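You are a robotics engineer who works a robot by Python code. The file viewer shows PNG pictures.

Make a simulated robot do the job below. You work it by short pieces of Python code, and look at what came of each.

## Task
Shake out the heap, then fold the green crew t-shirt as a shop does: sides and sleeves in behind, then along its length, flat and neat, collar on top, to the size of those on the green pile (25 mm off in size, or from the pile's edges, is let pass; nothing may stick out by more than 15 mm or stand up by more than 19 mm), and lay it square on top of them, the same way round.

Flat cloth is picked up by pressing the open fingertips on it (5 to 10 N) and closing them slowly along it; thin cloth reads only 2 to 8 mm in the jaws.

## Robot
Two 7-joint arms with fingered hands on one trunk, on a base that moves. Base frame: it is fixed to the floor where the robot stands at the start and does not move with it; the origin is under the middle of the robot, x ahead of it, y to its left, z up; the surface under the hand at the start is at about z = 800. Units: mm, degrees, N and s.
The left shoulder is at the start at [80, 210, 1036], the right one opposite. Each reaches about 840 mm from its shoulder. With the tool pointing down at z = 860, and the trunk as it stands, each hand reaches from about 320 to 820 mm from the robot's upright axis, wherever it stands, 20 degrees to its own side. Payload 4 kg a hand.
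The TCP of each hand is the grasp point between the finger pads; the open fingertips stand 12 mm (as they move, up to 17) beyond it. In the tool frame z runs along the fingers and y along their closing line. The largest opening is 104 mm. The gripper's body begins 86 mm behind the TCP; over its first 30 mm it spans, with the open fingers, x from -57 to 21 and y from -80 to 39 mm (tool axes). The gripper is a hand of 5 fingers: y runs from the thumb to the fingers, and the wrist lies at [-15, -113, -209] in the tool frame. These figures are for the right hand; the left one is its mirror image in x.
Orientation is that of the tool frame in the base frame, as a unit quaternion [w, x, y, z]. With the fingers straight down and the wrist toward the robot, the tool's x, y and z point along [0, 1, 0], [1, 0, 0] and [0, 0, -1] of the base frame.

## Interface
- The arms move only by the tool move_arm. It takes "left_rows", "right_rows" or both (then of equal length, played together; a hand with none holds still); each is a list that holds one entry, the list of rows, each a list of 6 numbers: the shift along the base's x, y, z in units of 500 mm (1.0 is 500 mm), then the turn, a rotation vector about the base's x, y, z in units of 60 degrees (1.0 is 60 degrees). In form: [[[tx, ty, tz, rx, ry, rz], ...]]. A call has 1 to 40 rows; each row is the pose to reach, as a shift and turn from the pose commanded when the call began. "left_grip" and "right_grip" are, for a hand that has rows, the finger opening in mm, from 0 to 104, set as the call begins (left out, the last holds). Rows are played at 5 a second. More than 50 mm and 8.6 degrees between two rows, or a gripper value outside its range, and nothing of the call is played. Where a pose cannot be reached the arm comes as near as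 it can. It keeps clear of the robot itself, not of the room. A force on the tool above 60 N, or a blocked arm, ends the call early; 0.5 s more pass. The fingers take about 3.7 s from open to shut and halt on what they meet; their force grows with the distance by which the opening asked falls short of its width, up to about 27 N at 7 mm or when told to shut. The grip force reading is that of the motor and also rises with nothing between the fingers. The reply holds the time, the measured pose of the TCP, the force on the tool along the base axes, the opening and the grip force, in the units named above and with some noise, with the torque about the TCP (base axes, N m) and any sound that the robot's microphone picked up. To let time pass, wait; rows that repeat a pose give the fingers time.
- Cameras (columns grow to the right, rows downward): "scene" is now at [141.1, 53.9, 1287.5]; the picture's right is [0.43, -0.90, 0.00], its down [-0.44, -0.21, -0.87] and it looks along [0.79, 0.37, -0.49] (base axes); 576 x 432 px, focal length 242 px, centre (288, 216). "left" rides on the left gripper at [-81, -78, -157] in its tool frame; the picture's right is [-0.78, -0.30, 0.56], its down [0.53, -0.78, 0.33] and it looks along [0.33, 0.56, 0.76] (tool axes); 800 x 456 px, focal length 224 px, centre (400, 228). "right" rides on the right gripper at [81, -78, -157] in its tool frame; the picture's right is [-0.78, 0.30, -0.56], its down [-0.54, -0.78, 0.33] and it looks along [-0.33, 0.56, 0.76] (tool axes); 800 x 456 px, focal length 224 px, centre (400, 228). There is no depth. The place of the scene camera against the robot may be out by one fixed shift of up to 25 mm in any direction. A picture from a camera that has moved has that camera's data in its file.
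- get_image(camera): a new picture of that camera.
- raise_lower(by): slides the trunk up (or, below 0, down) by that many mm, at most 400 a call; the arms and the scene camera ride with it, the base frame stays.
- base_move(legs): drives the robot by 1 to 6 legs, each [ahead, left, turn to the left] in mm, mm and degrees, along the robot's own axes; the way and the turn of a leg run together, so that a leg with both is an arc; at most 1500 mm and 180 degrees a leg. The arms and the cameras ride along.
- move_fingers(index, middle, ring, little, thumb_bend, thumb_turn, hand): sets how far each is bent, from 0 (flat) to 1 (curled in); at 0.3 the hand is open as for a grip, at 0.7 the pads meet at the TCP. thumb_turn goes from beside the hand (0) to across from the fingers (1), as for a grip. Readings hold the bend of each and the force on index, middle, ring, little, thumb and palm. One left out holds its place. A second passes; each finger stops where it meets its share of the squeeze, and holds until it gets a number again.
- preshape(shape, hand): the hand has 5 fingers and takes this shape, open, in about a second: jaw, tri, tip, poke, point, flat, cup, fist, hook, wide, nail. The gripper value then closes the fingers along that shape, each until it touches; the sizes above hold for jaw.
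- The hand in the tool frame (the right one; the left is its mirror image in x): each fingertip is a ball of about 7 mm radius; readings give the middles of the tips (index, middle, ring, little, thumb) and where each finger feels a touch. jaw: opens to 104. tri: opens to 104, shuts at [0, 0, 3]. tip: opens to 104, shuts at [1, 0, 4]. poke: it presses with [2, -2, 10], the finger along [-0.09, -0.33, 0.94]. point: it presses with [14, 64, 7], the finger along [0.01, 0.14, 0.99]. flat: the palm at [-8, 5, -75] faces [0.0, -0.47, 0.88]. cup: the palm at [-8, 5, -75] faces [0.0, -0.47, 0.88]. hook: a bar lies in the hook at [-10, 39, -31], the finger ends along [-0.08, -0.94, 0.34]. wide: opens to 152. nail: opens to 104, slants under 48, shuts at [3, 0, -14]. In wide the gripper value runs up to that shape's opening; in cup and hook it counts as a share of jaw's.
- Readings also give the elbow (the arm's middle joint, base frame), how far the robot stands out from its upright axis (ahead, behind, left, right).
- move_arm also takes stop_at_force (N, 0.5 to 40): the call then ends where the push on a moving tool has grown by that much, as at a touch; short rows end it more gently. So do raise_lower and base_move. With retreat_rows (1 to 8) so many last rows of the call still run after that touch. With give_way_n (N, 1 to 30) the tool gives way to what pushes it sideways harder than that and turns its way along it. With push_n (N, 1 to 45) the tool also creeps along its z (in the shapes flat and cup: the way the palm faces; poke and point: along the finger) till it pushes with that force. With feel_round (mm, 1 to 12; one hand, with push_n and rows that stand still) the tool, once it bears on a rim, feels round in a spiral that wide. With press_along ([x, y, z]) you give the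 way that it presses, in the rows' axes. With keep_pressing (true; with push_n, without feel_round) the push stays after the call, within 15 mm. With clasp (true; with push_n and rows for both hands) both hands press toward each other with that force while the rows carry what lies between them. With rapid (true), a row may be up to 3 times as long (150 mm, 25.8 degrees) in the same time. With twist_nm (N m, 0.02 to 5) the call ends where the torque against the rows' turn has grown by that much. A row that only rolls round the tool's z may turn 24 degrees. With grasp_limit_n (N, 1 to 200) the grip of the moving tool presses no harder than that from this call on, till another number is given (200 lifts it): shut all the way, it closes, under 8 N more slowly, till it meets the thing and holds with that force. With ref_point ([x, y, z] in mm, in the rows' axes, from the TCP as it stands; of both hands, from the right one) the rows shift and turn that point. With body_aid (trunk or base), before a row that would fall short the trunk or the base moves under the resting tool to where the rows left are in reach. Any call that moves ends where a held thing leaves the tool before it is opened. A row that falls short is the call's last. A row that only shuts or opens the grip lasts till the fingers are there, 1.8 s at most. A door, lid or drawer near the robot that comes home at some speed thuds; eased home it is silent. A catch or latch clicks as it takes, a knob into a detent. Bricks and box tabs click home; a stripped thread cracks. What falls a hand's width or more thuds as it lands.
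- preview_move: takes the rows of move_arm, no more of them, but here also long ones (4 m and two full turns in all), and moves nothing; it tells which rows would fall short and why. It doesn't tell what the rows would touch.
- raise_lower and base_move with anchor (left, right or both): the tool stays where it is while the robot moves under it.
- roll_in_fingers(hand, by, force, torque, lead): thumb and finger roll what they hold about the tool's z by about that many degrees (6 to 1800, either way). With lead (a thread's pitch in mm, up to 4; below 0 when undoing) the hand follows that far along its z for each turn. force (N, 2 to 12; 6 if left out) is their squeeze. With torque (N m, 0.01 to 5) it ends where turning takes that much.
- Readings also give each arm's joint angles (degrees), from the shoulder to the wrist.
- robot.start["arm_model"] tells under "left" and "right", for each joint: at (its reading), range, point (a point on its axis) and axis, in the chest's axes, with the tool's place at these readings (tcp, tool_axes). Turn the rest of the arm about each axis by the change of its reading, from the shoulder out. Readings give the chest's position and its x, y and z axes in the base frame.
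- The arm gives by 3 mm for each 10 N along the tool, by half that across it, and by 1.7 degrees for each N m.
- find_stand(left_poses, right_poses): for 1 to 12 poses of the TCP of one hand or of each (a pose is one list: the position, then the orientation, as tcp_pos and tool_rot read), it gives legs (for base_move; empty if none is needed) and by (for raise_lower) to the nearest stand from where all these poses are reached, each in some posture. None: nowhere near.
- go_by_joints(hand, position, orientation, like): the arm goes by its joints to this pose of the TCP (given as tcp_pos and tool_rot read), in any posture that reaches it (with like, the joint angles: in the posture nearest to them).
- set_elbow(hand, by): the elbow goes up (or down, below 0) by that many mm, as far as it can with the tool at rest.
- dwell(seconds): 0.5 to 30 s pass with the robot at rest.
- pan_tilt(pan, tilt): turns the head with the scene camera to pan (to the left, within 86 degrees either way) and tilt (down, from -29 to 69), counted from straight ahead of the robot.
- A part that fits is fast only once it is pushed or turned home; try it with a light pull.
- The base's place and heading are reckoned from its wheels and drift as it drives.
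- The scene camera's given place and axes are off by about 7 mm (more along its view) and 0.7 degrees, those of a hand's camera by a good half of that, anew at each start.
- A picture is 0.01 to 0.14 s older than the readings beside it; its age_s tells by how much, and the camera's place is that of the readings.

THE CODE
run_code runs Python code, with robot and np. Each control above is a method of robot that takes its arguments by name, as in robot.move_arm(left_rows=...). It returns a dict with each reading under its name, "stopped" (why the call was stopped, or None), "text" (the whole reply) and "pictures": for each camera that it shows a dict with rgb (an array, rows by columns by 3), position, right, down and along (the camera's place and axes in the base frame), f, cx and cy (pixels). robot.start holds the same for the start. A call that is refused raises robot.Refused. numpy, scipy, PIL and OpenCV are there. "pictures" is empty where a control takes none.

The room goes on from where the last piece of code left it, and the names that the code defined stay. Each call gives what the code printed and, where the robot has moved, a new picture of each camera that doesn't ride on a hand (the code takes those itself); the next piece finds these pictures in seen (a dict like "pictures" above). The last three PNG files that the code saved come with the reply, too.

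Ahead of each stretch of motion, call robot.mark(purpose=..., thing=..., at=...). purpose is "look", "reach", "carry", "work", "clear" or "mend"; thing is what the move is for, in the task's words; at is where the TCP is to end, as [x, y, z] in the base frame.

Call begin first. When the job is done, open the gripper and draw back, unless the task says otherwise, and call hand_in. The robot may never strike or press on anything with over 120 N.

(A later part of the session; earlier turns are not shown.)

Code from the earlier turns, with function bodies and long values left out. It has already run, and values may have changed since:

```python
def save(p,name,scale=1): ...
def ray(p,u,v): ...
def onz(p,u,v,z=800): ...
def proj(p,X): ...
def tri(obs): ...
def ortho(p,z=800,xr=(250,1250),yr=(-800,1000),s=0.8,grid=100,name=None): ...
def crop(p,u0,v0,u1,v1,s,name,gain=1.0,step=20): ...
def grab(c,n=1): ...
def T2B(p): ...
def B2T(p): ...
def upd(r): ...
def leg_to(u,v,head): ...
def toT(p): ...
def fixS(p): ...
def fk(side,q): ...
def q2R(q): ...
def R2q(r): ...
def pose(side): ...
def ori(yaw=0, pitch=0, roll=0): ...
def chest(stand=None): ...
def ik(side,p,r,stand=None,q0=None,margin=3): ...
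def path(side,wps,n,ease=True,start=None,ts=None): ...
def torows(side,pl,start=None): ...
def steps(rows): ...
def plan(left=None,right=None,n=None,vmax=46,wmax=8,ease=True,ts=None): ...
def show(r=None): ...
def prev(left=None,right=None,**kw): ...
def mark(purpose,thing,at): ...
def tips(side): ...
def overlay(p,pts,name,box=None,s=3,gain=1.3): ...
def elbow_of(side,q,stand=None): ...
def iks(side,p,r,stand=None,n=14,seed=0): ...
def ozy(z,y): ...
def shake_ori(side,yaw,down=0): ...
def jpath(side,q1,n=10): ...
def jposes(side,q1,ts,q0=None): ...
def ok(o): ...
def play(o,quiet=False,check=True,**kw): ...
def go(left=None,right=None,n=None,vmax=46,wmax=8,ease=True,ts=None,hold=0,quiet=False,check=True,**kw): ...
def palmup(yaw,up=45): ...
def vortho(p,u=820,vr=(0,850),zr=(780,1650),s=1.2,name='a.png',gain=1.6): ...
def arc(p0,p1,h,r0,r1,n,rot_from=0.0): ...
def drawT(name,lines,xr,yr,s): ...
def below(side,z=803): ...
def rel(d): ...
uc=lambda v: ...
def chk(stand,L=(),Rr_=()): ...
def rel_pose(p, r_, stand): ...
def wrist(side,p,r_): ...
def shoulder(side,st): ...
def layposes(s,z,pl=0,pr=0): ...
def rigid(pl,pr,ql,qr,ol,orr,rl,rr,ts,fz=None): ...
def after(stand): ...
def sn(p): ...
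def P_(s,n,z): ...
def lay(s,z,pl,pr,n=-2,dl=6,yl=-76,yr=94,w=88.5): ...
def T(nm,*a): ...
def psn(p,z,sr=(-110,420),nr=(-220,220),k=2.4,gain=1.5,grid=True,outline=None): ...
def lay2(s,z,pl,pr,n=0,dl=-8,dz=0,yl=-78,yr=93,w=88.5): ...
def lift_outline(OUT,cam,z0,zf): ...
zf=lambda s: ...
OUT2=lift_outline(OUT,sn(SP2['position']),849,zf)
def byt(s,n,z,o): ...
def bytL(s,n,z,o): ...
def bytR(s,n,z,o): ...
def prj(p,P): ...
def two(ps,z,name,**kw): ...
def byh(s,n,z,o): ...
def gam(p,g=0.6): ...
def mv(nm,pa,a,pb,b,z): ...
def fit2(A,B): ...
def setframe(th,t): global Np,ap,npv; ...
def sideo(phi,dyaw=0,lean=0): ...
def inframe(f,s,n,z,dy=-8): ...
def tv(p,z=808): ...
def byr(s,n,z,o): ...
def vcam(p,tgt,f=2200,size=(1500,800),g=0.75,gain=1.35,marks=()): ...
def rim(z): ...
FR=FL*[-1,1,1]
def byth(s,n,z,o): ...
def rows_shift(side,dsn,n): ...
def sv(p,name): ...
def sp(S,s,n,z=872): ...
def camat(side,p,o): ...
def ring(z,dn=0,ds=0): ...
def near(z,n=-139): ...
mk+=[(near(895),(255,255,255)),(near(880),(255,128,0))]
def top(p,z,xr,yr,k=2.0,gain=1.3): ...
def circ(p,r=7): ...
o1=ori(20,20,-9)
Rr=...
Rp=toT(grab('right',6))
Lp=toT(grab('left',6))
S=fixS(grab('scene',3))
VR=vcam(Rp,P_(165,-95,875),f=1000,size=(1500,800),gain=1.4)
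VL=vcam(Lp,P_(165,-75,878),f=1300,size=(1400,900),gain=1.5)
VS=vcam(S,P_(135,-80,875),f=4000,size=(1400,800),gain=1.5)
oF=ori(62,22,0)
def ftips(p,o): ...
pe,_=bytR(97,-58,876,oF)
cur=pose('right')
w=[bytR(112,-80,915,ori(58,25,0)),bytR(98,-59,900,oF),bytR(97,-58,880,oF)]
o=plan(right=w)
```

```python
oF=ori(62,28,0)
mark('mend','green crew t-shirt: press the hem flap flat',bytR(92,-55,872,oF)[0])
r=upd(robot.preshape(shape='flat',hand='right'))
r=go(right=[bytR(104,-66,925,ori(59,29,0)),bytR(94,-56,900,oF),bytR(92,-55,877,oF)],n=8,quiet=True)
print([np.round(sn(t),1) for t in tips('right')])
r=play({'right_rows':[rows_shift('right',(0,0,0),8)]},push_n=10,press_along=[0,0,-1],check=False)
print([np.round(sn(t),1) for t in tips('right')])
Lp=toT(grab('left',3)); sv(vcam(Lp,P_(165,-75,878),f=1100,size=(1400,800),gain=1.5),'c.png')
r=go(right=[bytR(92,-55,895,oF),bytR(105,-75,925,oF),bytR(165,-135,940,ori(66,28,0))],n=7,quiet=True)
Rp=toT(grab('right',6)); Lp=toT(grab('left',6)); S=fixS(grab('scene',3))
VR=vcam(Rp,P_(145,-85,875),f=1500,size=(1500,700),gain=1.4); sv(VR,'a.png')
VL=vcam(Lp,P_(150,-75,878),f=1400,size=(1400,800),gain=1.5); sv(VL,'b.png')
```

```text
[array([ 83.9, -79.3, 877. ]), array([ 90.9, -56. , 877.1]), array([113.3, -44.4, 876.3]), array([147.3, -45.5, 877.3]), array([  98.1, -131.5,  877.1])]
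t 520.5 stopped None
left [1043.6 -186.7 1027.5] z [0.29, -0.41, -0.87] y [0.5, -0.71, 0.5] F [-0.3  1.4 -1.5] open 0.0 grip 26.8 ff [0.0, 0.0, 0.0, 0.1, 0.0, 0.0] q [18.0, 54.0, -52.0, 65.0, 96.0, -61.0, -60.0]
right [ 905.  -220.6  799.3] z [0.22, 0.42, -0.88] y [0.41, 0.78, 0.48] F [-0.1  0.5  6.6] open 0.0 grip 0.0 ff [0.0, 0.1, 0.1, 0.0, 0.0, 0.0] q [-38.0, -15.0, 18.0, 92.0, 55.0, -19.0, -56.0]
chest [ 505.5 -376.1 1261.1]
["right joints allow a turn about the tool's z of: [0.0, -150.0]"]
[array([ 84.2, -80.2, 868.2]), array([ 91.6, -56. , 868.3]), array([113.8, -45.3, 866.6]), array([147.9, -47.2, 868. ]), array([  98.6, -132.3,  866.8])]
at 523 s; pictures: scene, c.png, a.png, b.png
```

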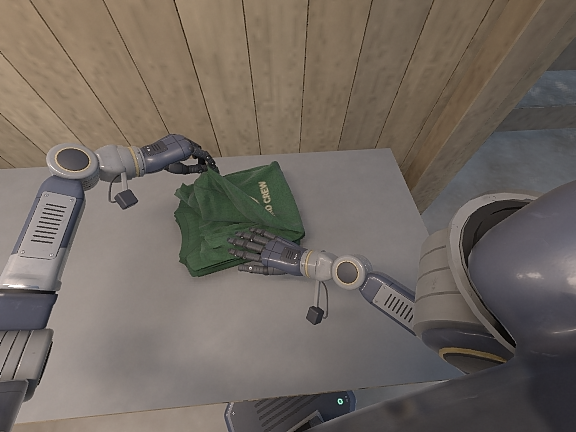

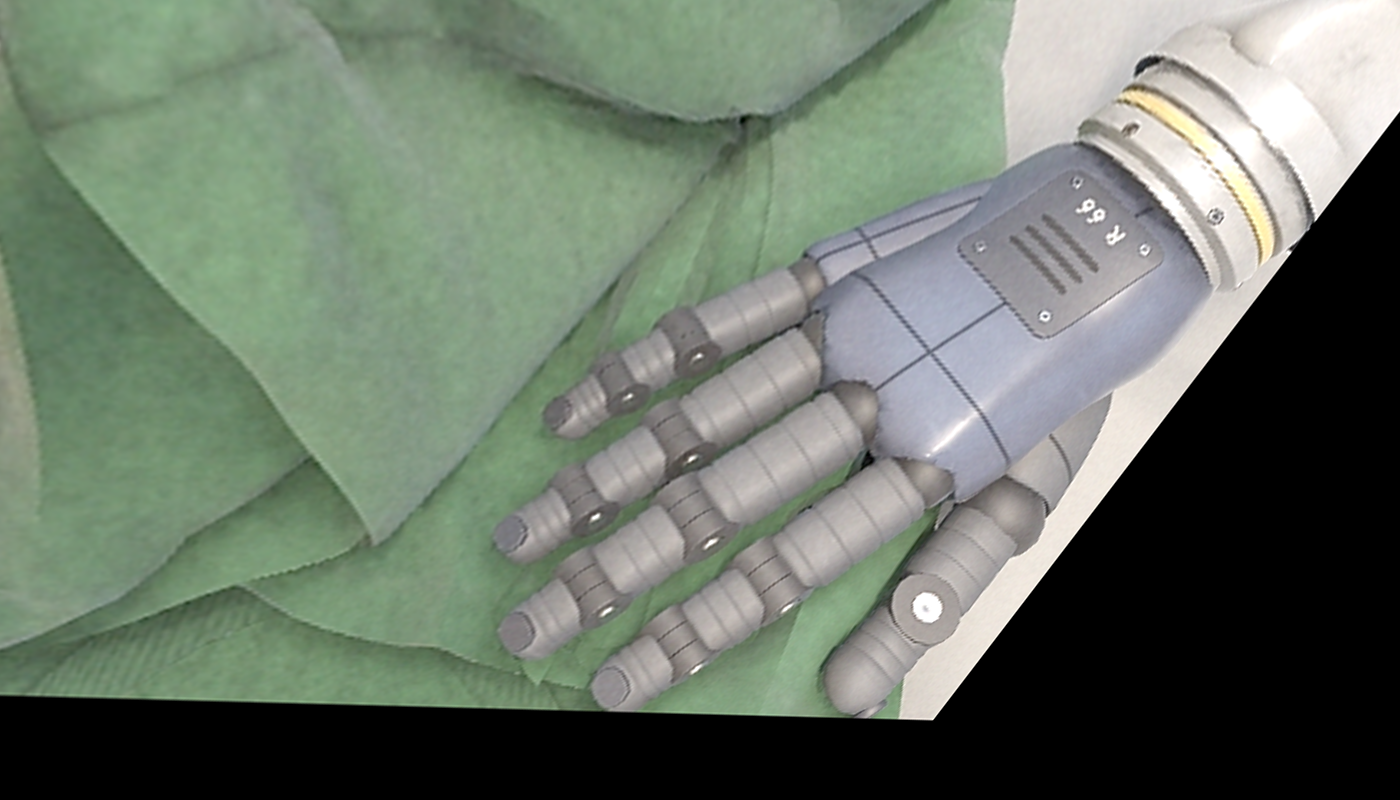

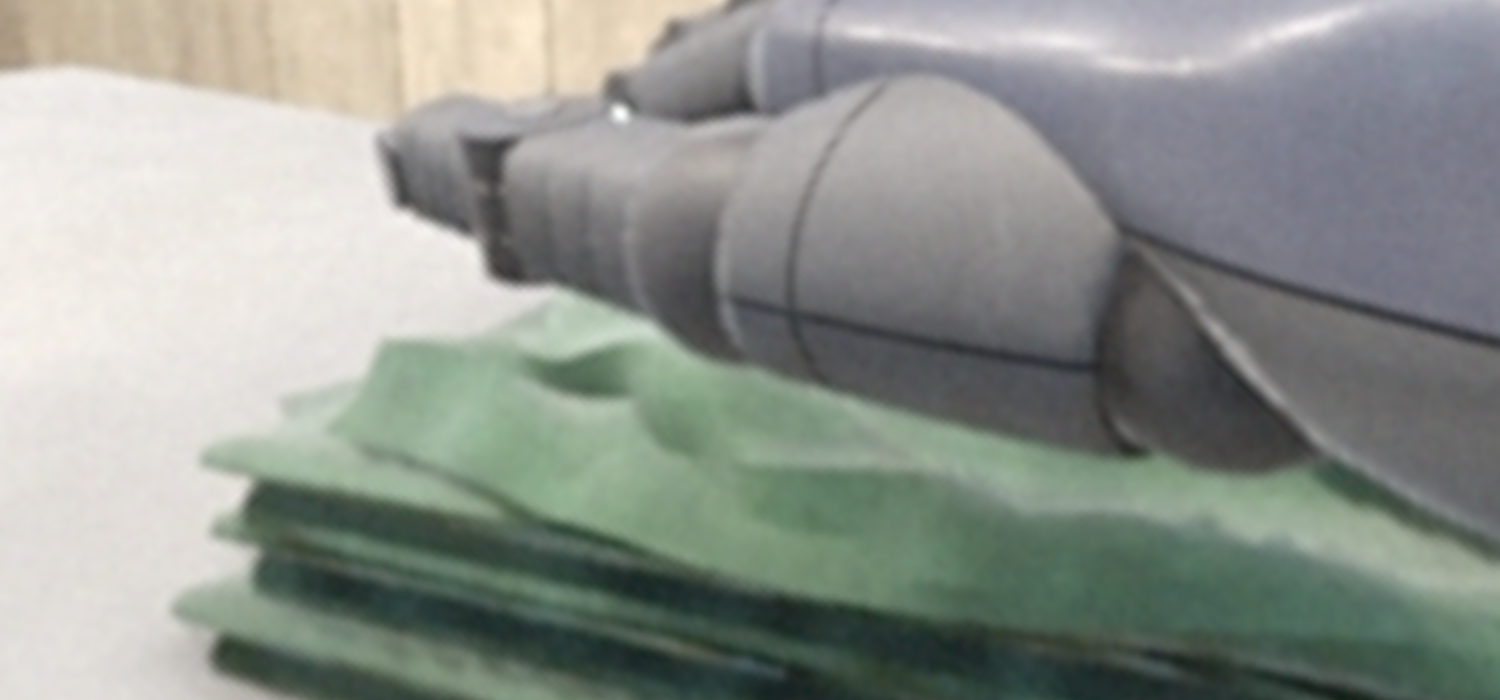

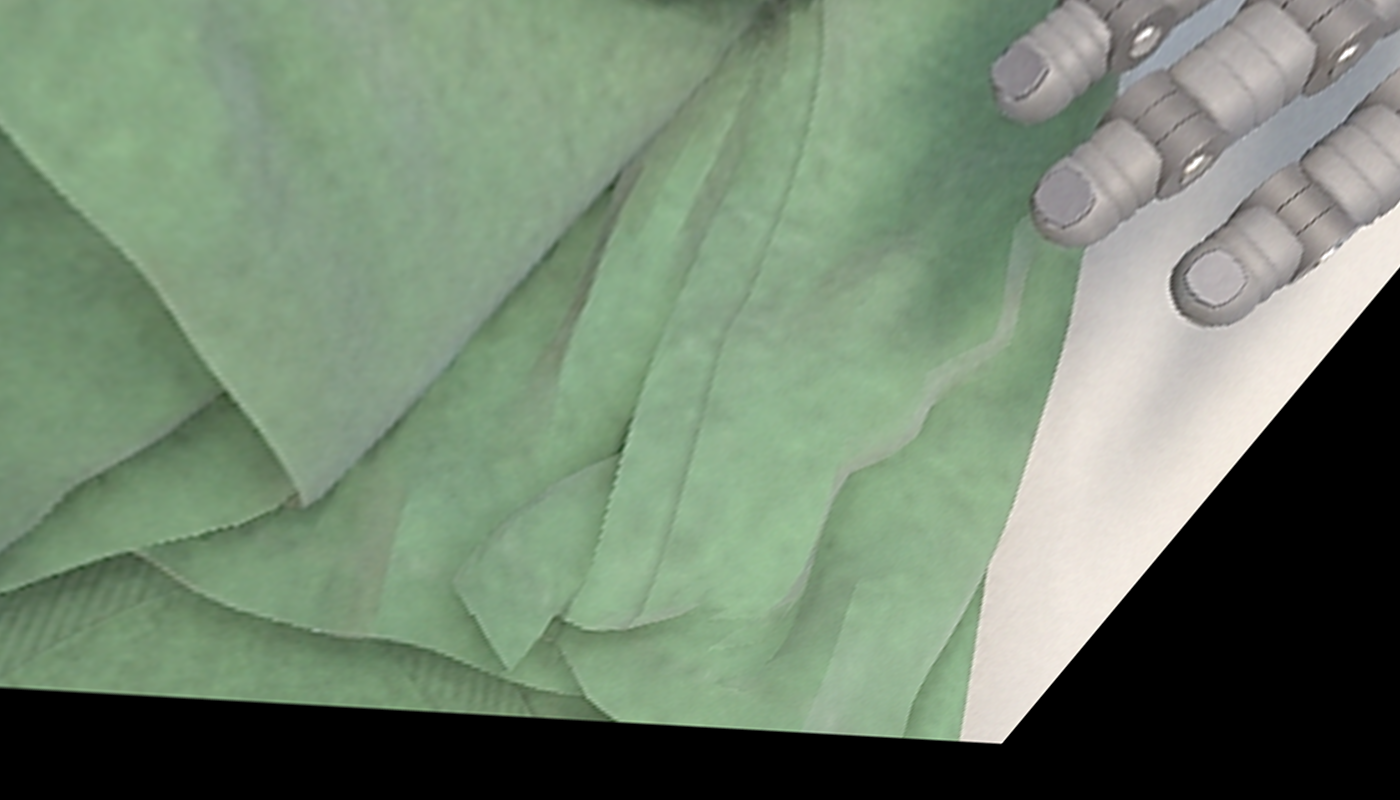

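```python
VS=vcam(S,P_(135,-80,875),f=4000,size=(1400,800),gain=1.5); sv(VS,'a.png')
T('ridge top',(VR,558,292),(VL,600,628)); T('lip',(VR,560,365),(VL,785,610)); T('notch',(VR,745,462),(VL,935,385))
print(sn(Rp['position']))
for nm,uv in[('ridge top',(600,628)),('lip',(785,610))]:
    for z in(875,885): print(nm,z,sn(onz(VL,*uv,z)), np.round(prj(VS,onz(VL,*uv,z))), np.round(prj(VR,onz(VL,*uv,z))))
```

```text
ridge top [ 96.2 -74.  880.4] [6.2 6.2]
lip [ 112.8 -102.8  873.1] [3.2 3.2]
notch [ 166.4 -120.6  868.7] [3.9 3.9]
[ 282.5 -349.7  974.7]
ridge top 875 [102.5 -69.3 875. ] [532. 310.] [618. 304.]
ridge top 885 [100.  -70.7 885. ] [514. 283.] [604. 262.]
lip 875 [ 114.7 -100.9  875. ] [554. 480.] [587. 350.]
lip 885 [ 111.8 -101.1  885. ] [535. 447.] [573. 303.]
at 523 s; pictures: a.png
```

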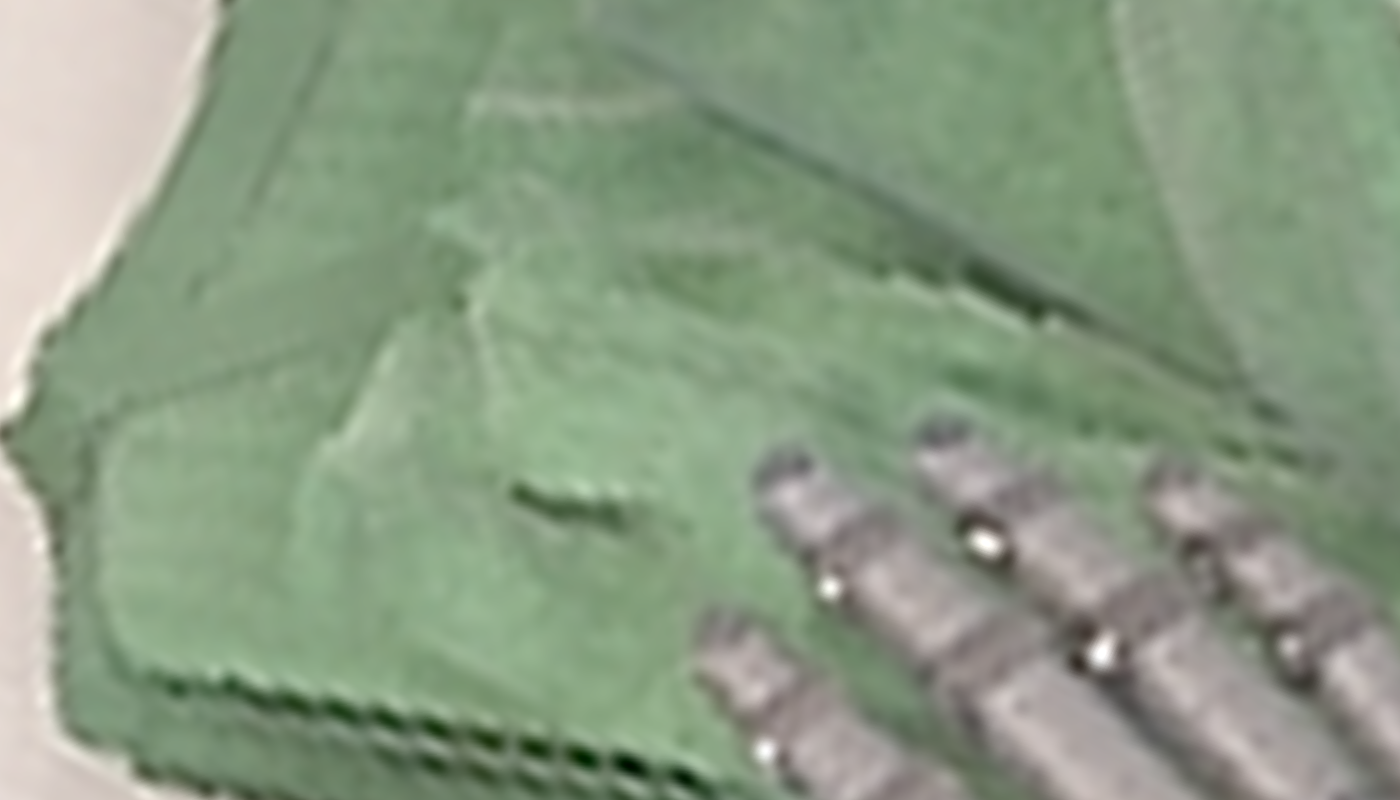

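```python
wL=[(P_(120,-12,1012),ori(-45,28,1)),(P_(92,-52,985),ori(-35,25,2)),(P_(73,-90,940),ori(-15,15,7)),(P_(58,-114,898),ori(0,8,11))]
for tgt in [(250,-200,945),(270,-185,950),(300,-180,950)]:
    wR=[bytR(*tgt,ori(70,28,0))]
    pl=path('left',wL,18); pr=path('right',wR,6); pr+= [pr[-1]]*12
    o={'left_rows':[torows('left',pl)],'right_rows':[torows('right',pr)]}
    g=ok(o);print(tgt,g)
    if g[0]: break
mark('mend','green crew t-shirt: lay the near shoulder back',P_(56,-118,880))
r=play(o)
Rp=toT(grab('right',4)); Lp=toT(grab('left',4)); S=fixS(grab('scene',4))
sv(vcam(Rp,P_(145,-125,875),f=1500,size=(1500,700),gain=1.4),'a.png')
sv(vcam(Lp,P_(120,-110,878),f=700,size=(1400,800),gain=1.5),'b.png')
sv(psn(S,872,outline=OUT2),'c.png')
```

```text
(250, -200, 945) (True, 'every row is in reach')
t 527.4 stopped None
left [ 889.  -133.5  898.3] z [0.14, 0.18, -0.97] y [0.99, -0.03, 0.13] F [ 1.   0.1 -0.5] open 0.0 grip 27.2 ff [0.0, 0.0, 0.1, 0.1, 0.0, 0.0] q [48.0, 8.0, -79.0, 110.0, -6.0, -67.0, 3.0]
right [ 816.3 -417.   877.5] z [0.16, 0.44, -0.88] y [0.3, 0.83, 0.47] F [0.5 1.6 1.7] open 0.0 grip 0.0 ff [0.0, 0.0, 0.1, 0.0, 0.1, 0.0] q [-34.0, -58.0, 31.0, 117.0, 108.0, -37.0, -97.0]
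chest [ 504.4 -377.5 1261.4]
["left joints allow a turn about the tool's z of: [220.0, -80.0]", "right joints allow a turn about the tool's z of: [170.0, -190.0]"]
at 527 s; pictures: scene, a.png, b.png, c.png
```

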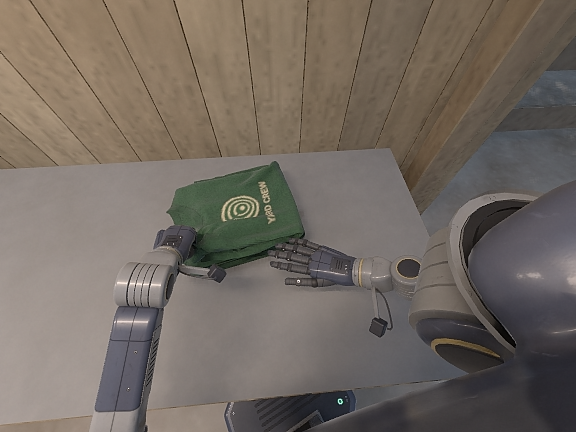

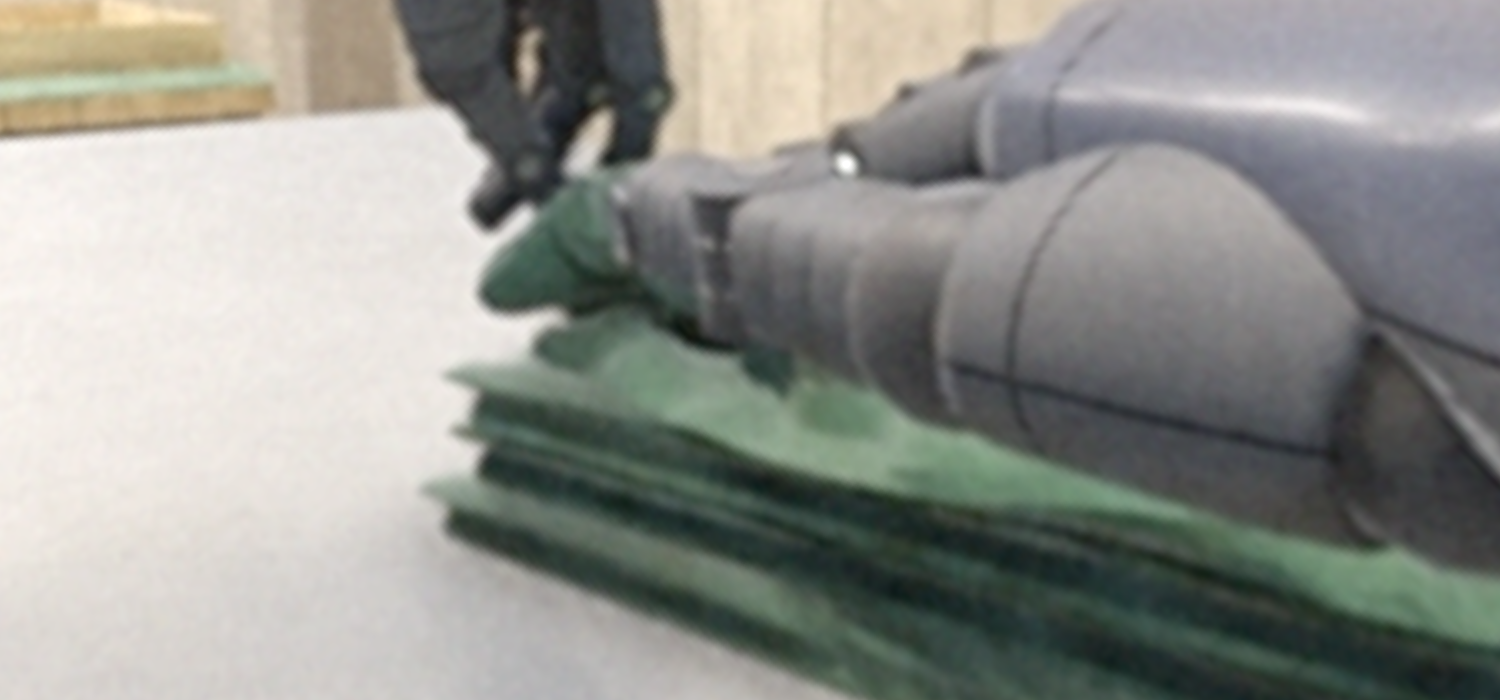

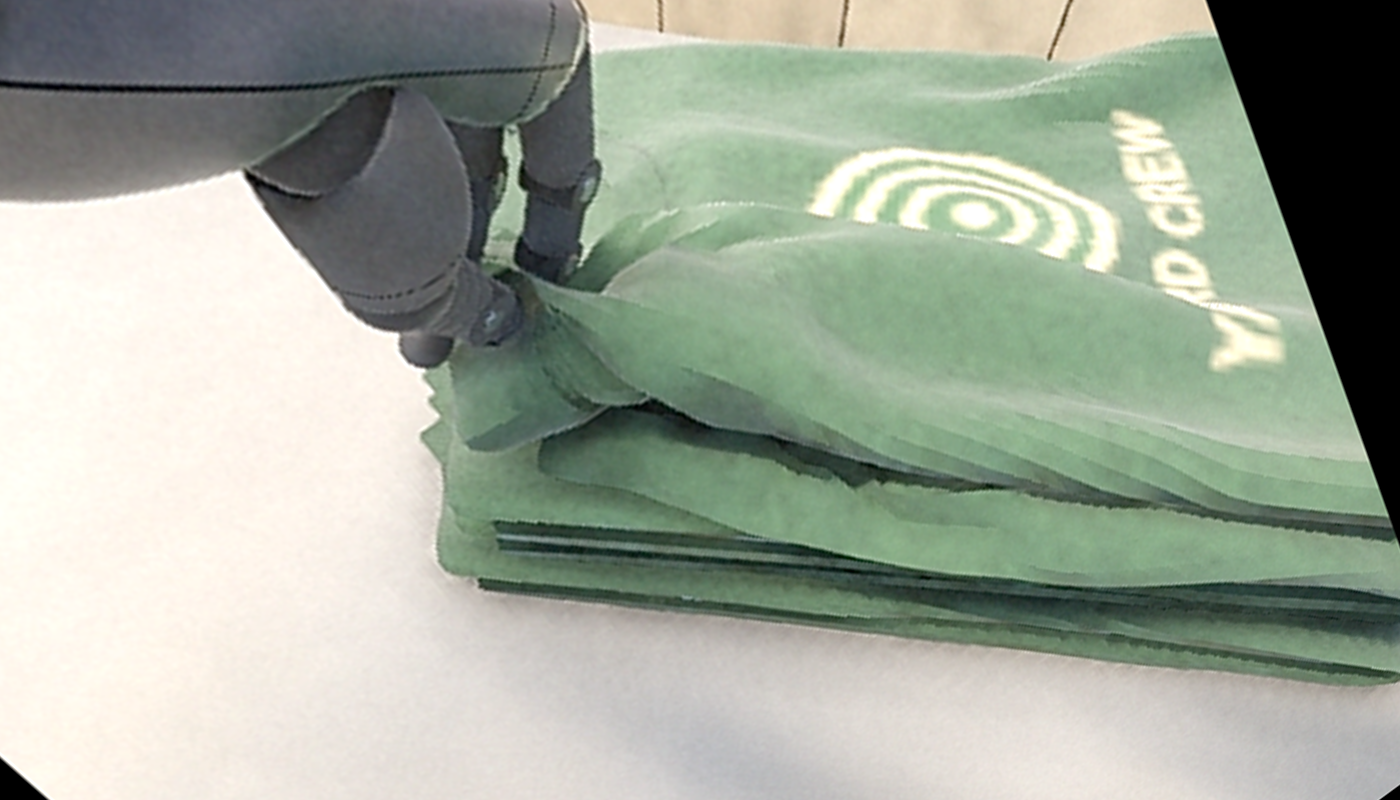

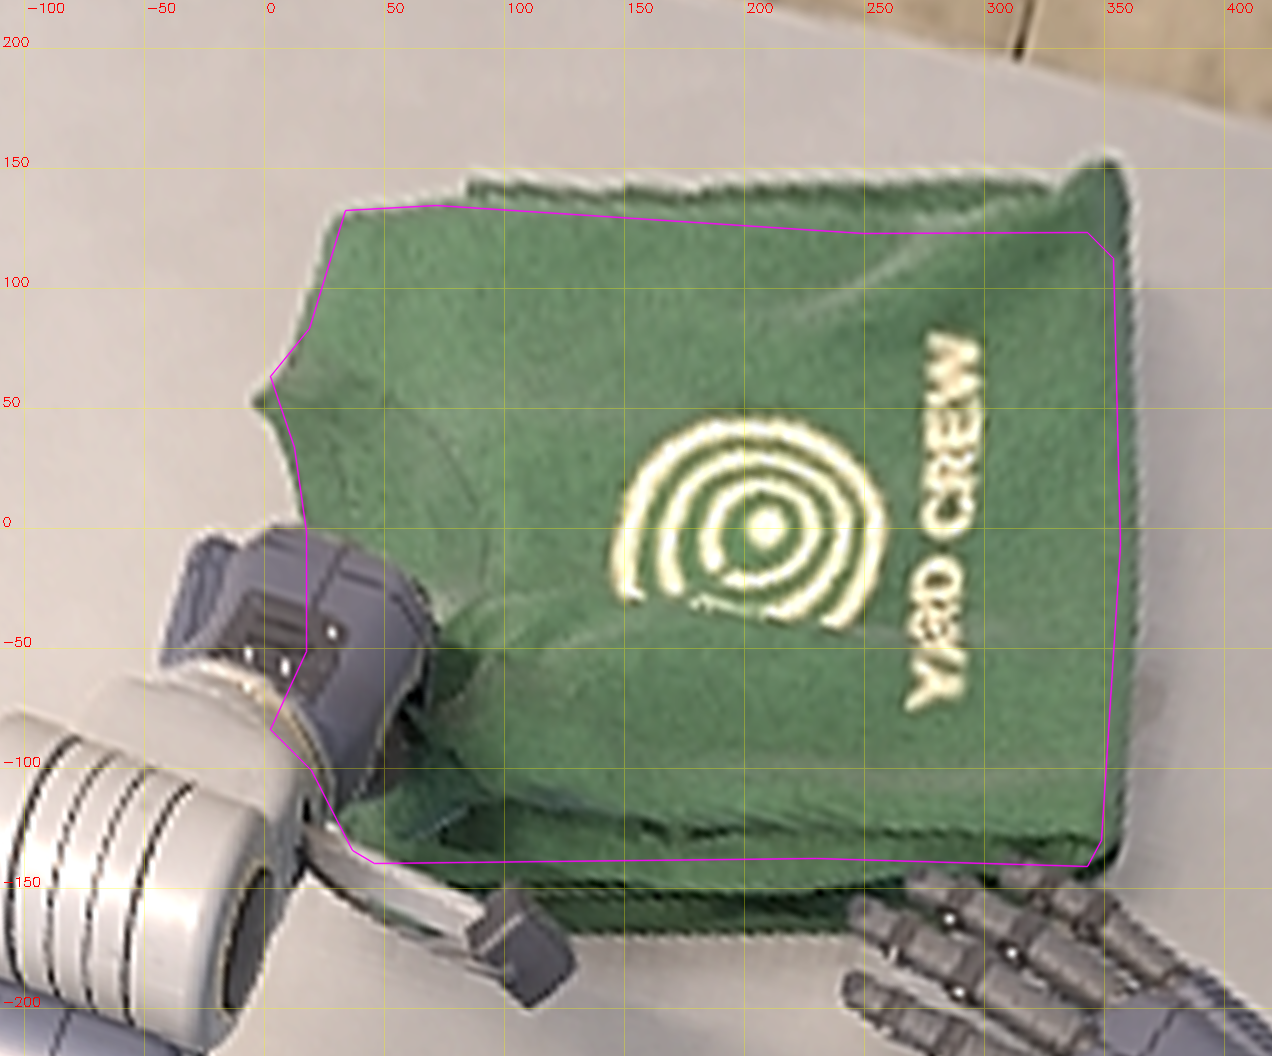

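```python
r=go(left=[(P_(54,-134,888),ori(3,6,12))],n=5)
Rp=toT(grab('right',4)); Lp=toT(grab('left',4)); S=fixS(grab('scene',4))
sv(vcam(Rp,P_(145,-125,875),f=1500,size=(1500,700),gain=1.4),'a.png')
sv(vcam(Lp,P_(120,-110,878),f=700,size=(1400,800),gain=1.5),'b.png')
sv(psn(S,872,outline=OUT2),'c.png')
```

```text
t 529.5 stopped None
left [ 868.5 -134.8  887.8] z [0.09, 0.21, -0.97] y [0.99, 0.03, 0.1] F [-0.6  0.8 -1.8] open 0.0 grip 26.4 ff [0.0, 0.0, 0.0, 0.0, 0.0, 0.0] q [50.0, -5.0, -75.0, 111.0, -15.0, -67.0, -3.0]
right [ 816.3 -417.2  877.5] z [0.16, 0.44, -0.88] y [0.3, 0.83, 0.47] F [0.7 1.8 1.4] open 0.0 grip 0.1 ff [0.1, 0.1, 0.1, 0.0, 0.1, 0.0] q [-34.0, -58.0, 31.0, 117.0, 108.0, -37.0, -97.0]
chest [ 504.3 -377.6 1261. ]
["left joints allow a turn about the tool's z of: [230.0, -130.0]"]
at 529 s; pictures: scene, a.png, b.png, c.png
```

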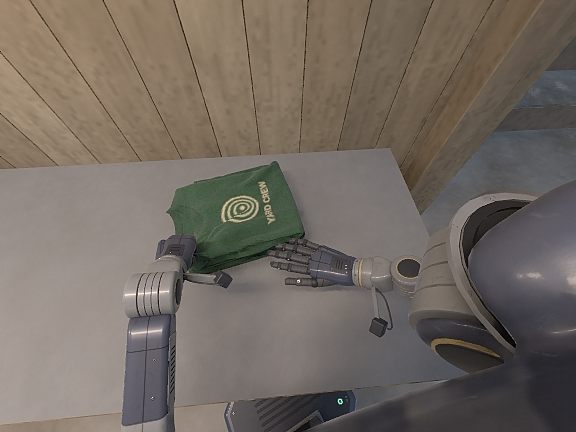

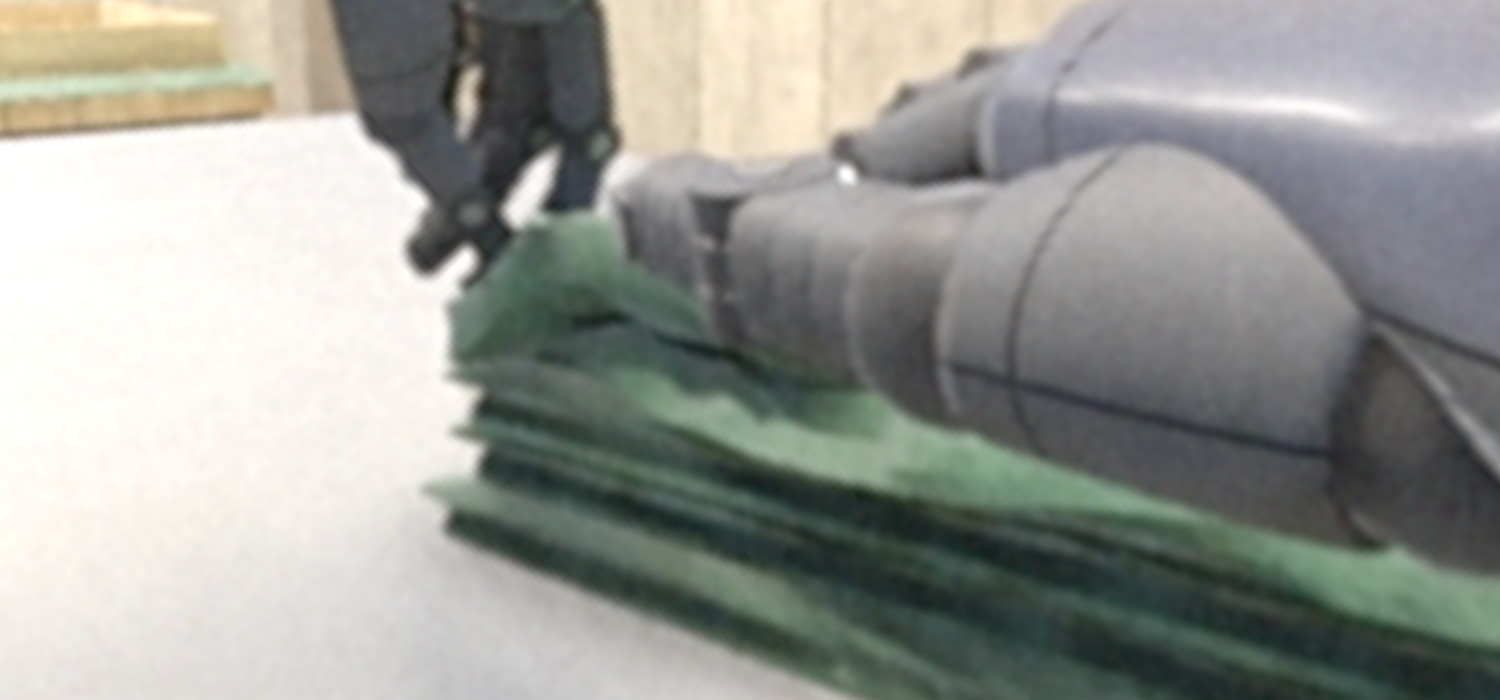

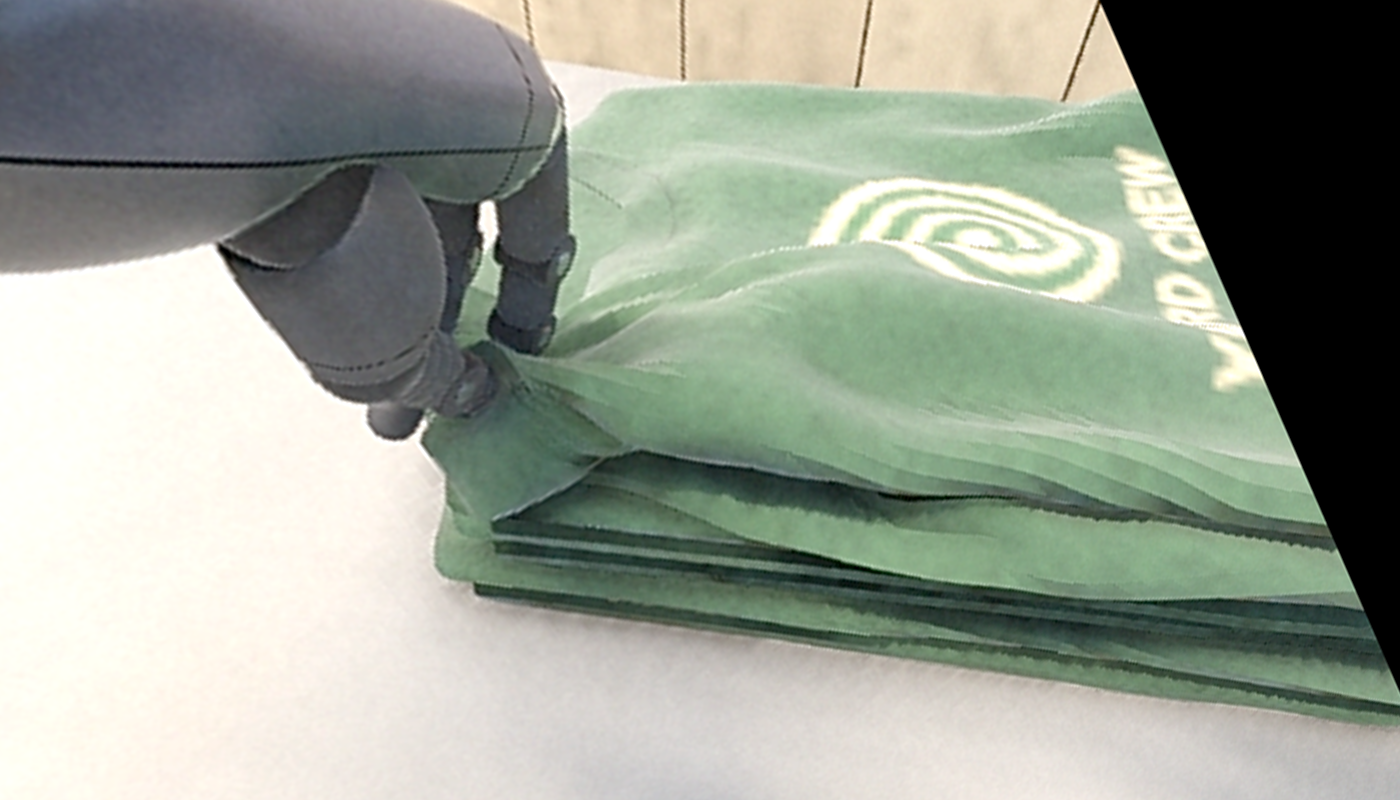

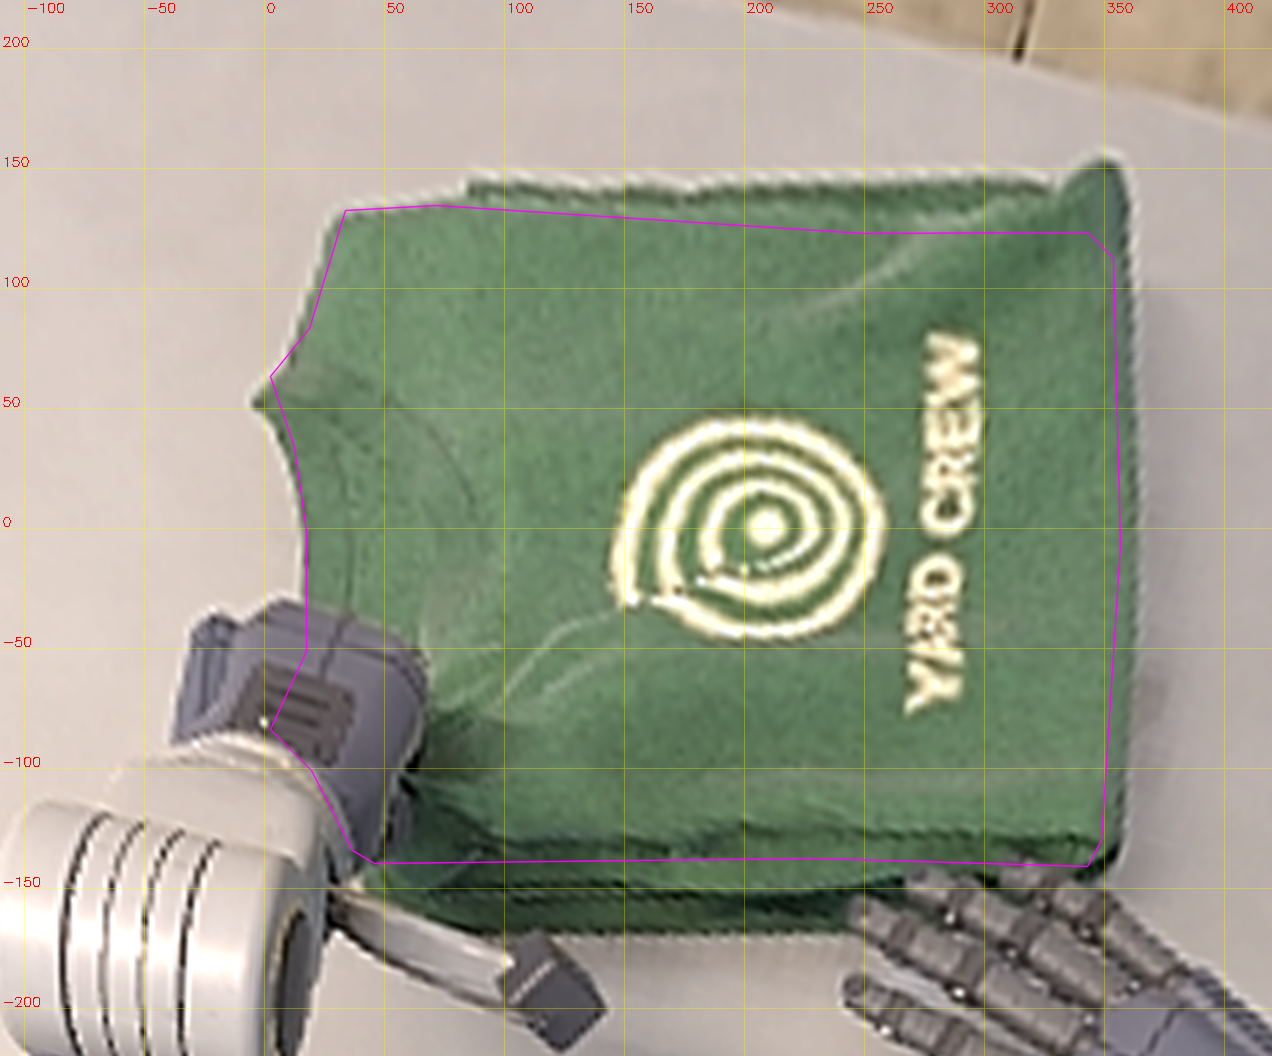

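```python
VL=vcam(Lp,P_(200,-40,885),f=1700,size=(1500,700),gain=1.5); sv(VL,'a.png')
VS=vcam(S,P_(200,-40,885),f=4000,size=(1500,800),gain=1.4); sv(VS,'b.png')
```

```text
at 529 s; pictures: a.png, b.png
```

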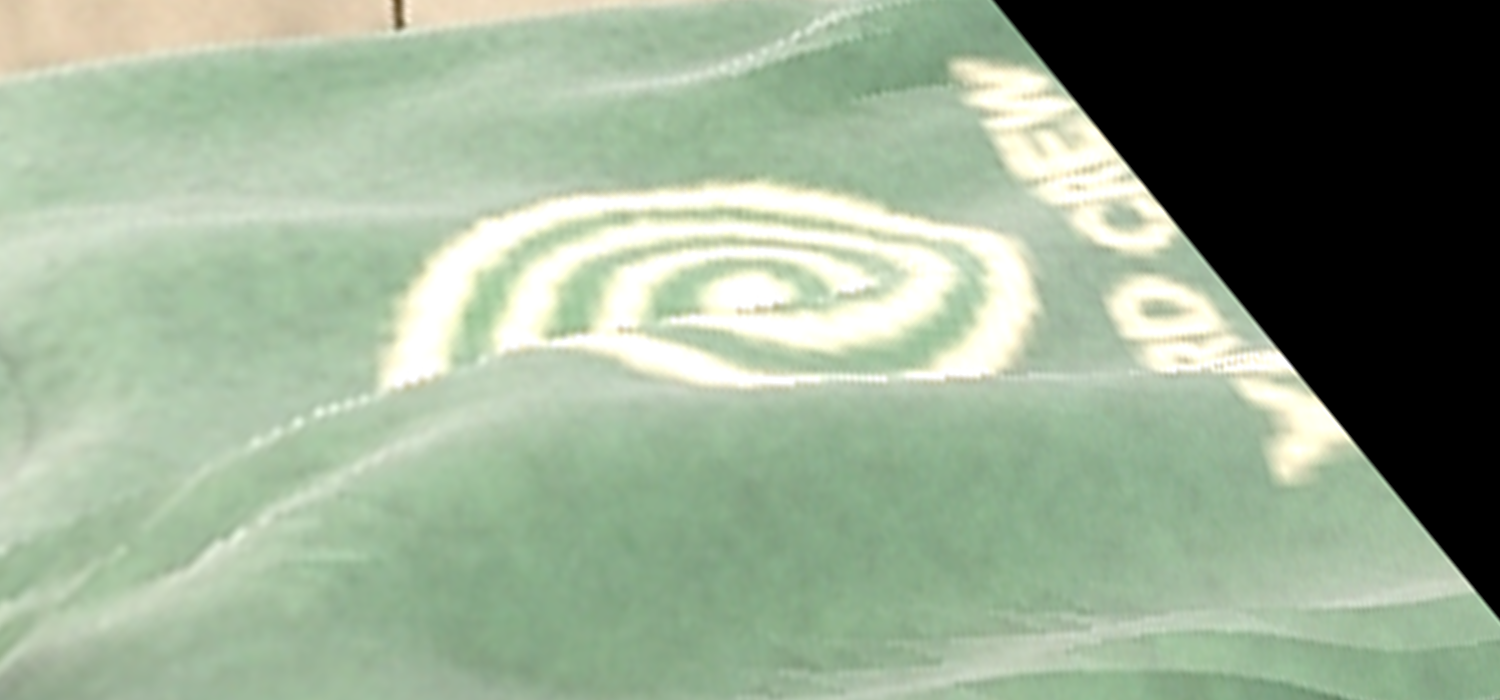

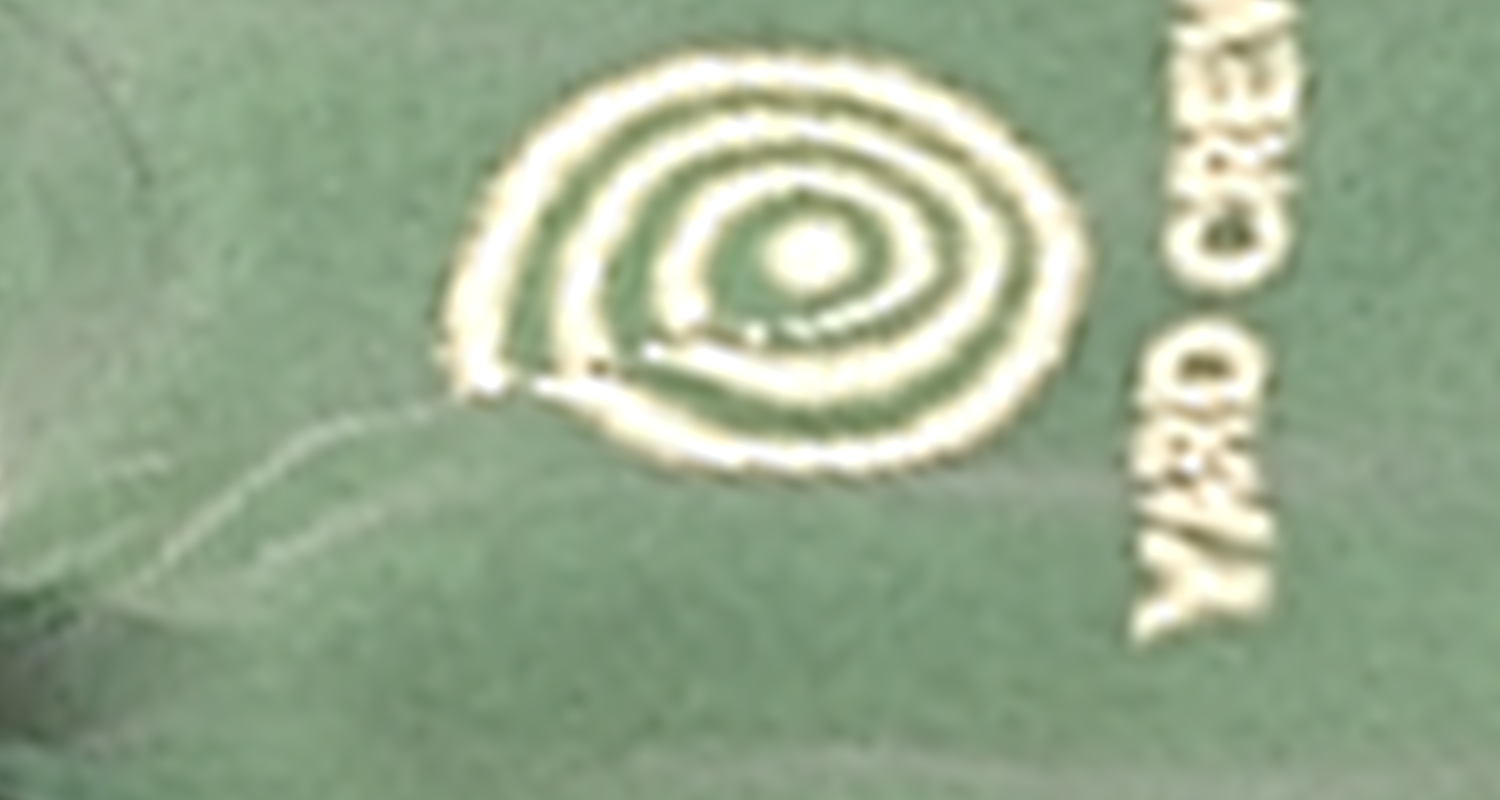

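```python
T('centre',(VL,745,292),(VS,810,255)); T('ring end',(VL,550,344),(VS,535,384)); T('ring near',(VL,770,382),(VS,760,460)); T('Y',(VL,1282,478),(VS,1140,638)); T('R/A',(VL,1200,372),(VS,1150,470));T('ring left',(VL,410,385),(VS,480,388))
```

```text
centre [209.5  -0.4 872.6] [0.7 0.7]
ring end [166.4 -47.4 896.7] [3. 3.]
ring near [201.  -51.6 885.7] [1.4 1.4]
Y [267.8 -78.5 875. ] [0. 0.]
R/A [271.  -45.8 873.9] [1.8 1.8]
ring left [151.6 -40.5 887.2] [1.7 1.7]
at 529 s; pictures: none, as the robot has not moved
```

```python
oL=ori(3,6,12)
mark('mend','green crew t-shirt: set the near shoulder down',P_(55,-124,879))
r=go(left=[(P_(55,-124,879),oL)],n=3,quiet=True)
mark('clear','green crew t-shirt: let go of the near shoulder',P_(0,-130,915))
L=[(P_(55,-124,880),oL),(P_(55,-124,882),oL),(P_(55,-124,886),oL),(P_(55,-124,895),oL),(P_(53,-124,909),ori(1,9,11)),(P_(46,-125,920),ori(-3,15,9)),(P_(36,-126,924),ori(-7,22,7)),(P_(25,-127,923),ori(-11,29,5)),(P_(15,-128,920),ori(-15,36,3)),(P_(7,-129,917),ori(-19,43,1)),(P_(2,-130,915),ori(-21,48,0)),(P_(0,-130,915),ori(-22,50,0))]
r=play({'left_rows':[torows('left',L)]},left_grip=20)
Lp=toT(grab('left',4)); S=fixS(grab('scene',4))
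mk=[(near(z),c) for z,c in[(858.5,(255,0,0)),(880,(255,128,0)),(895,(255,255,255))]]+[([P_(s,-139,858.5),P_(s,-139,895)],(255,255,255)) for s in(45,100,150,200,250,300,345)]
VL=vcam(Lp,P_(120,-110,870),f=1300,size=(1500,700),marks=mk); sv(VL,'b.png')
sv(psn(S,872,outline=OUT2),'c.png')
```

```text
Traceback (most recent call last):
  File "code255", line 6, in <module>
    r=play({'left_rows':[torows('left',L)]},left_grip=20)
  File "code21", line 6, in play
    r=upd(robot.move_arm(**o,**kw))
          ~~~~~~~~~~~~~~^^^^^^^^^^
Refused: row 7 steps farther than a row can; nothing moved
at 531 s; pictures: scene
```

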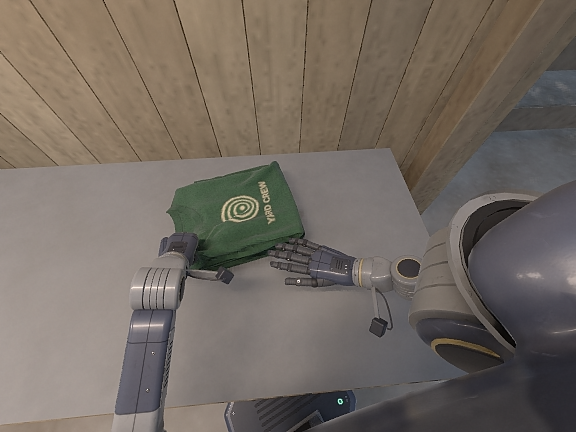

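```python
L=[(P_(55,-124,880),oL),(P_(55,-124,882),oL),(P_(55,-124,886),oL),(P_(55,-124,895),oL)]
L+=path('left',[(P_(50,-124,916),ori(-1,12,10)),(P_(0,-130,915),ori(-22,50,0))],10,start=L[-1])
o={'left_rows':[torows('left',L)]};print(steps(o['left_rows'][0]))
r=play(o,left_grip=20)
Lp=toT(grab('left',4)); S=fixS(grab('scene',4))
mk=[(near(z),c) for z,c in[(858.5,(255,0,0)),(880,(255,128,0)),(895,(255,255,255))]]+[([P_(s,-139,858.5),P_(s,-139,895)],(255,255,255)) for s in(45,100,150,200,250,300,345)]
VL=vcam(Lp,P_(120,-110,870),f=1300,size=(1500,700),marks=mk); sv(VL,'b.png')
sv(psn(S,872,outline=OUT2),'c.png')
```

```text
(np.float64(13.29872042607271), np.float64(6.582119144211789))
t 533.9 stopped None
left [858.9 -81.8 914.9] z [0.71, -0.28, -0.65] y [0.6, -0.24, 0.76] F [ 1.3  0.3 -3. ] open 20.6 grip 0.1 ff [0.0, 0.1, 0.0, 0.0, 0.1, 0.0] q [51.0, -10.0, -25.0, 94.0, 84.0, -73.0, -94.0]
right [ 816.2 -417.1  877.5] z [0.16, 0.44, -0.88] y [0.3, 0.83, 0.47] F [-0.3  1.9  1.6] open 0.0 grip 0.0 ff [0.1, 0.1, 0.0, 0.0, 0.0, 0.0] q [-34.0, -58.0, 31.0, 117.0, 108.0, -37.0, -97.0]
chest [ 504.2 -377.6 1261.6]
["left joints allow a turn about the tool's z of: [270.0, -40.0]"]
at 536 s; pictures: scene, b.png, c.png
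```

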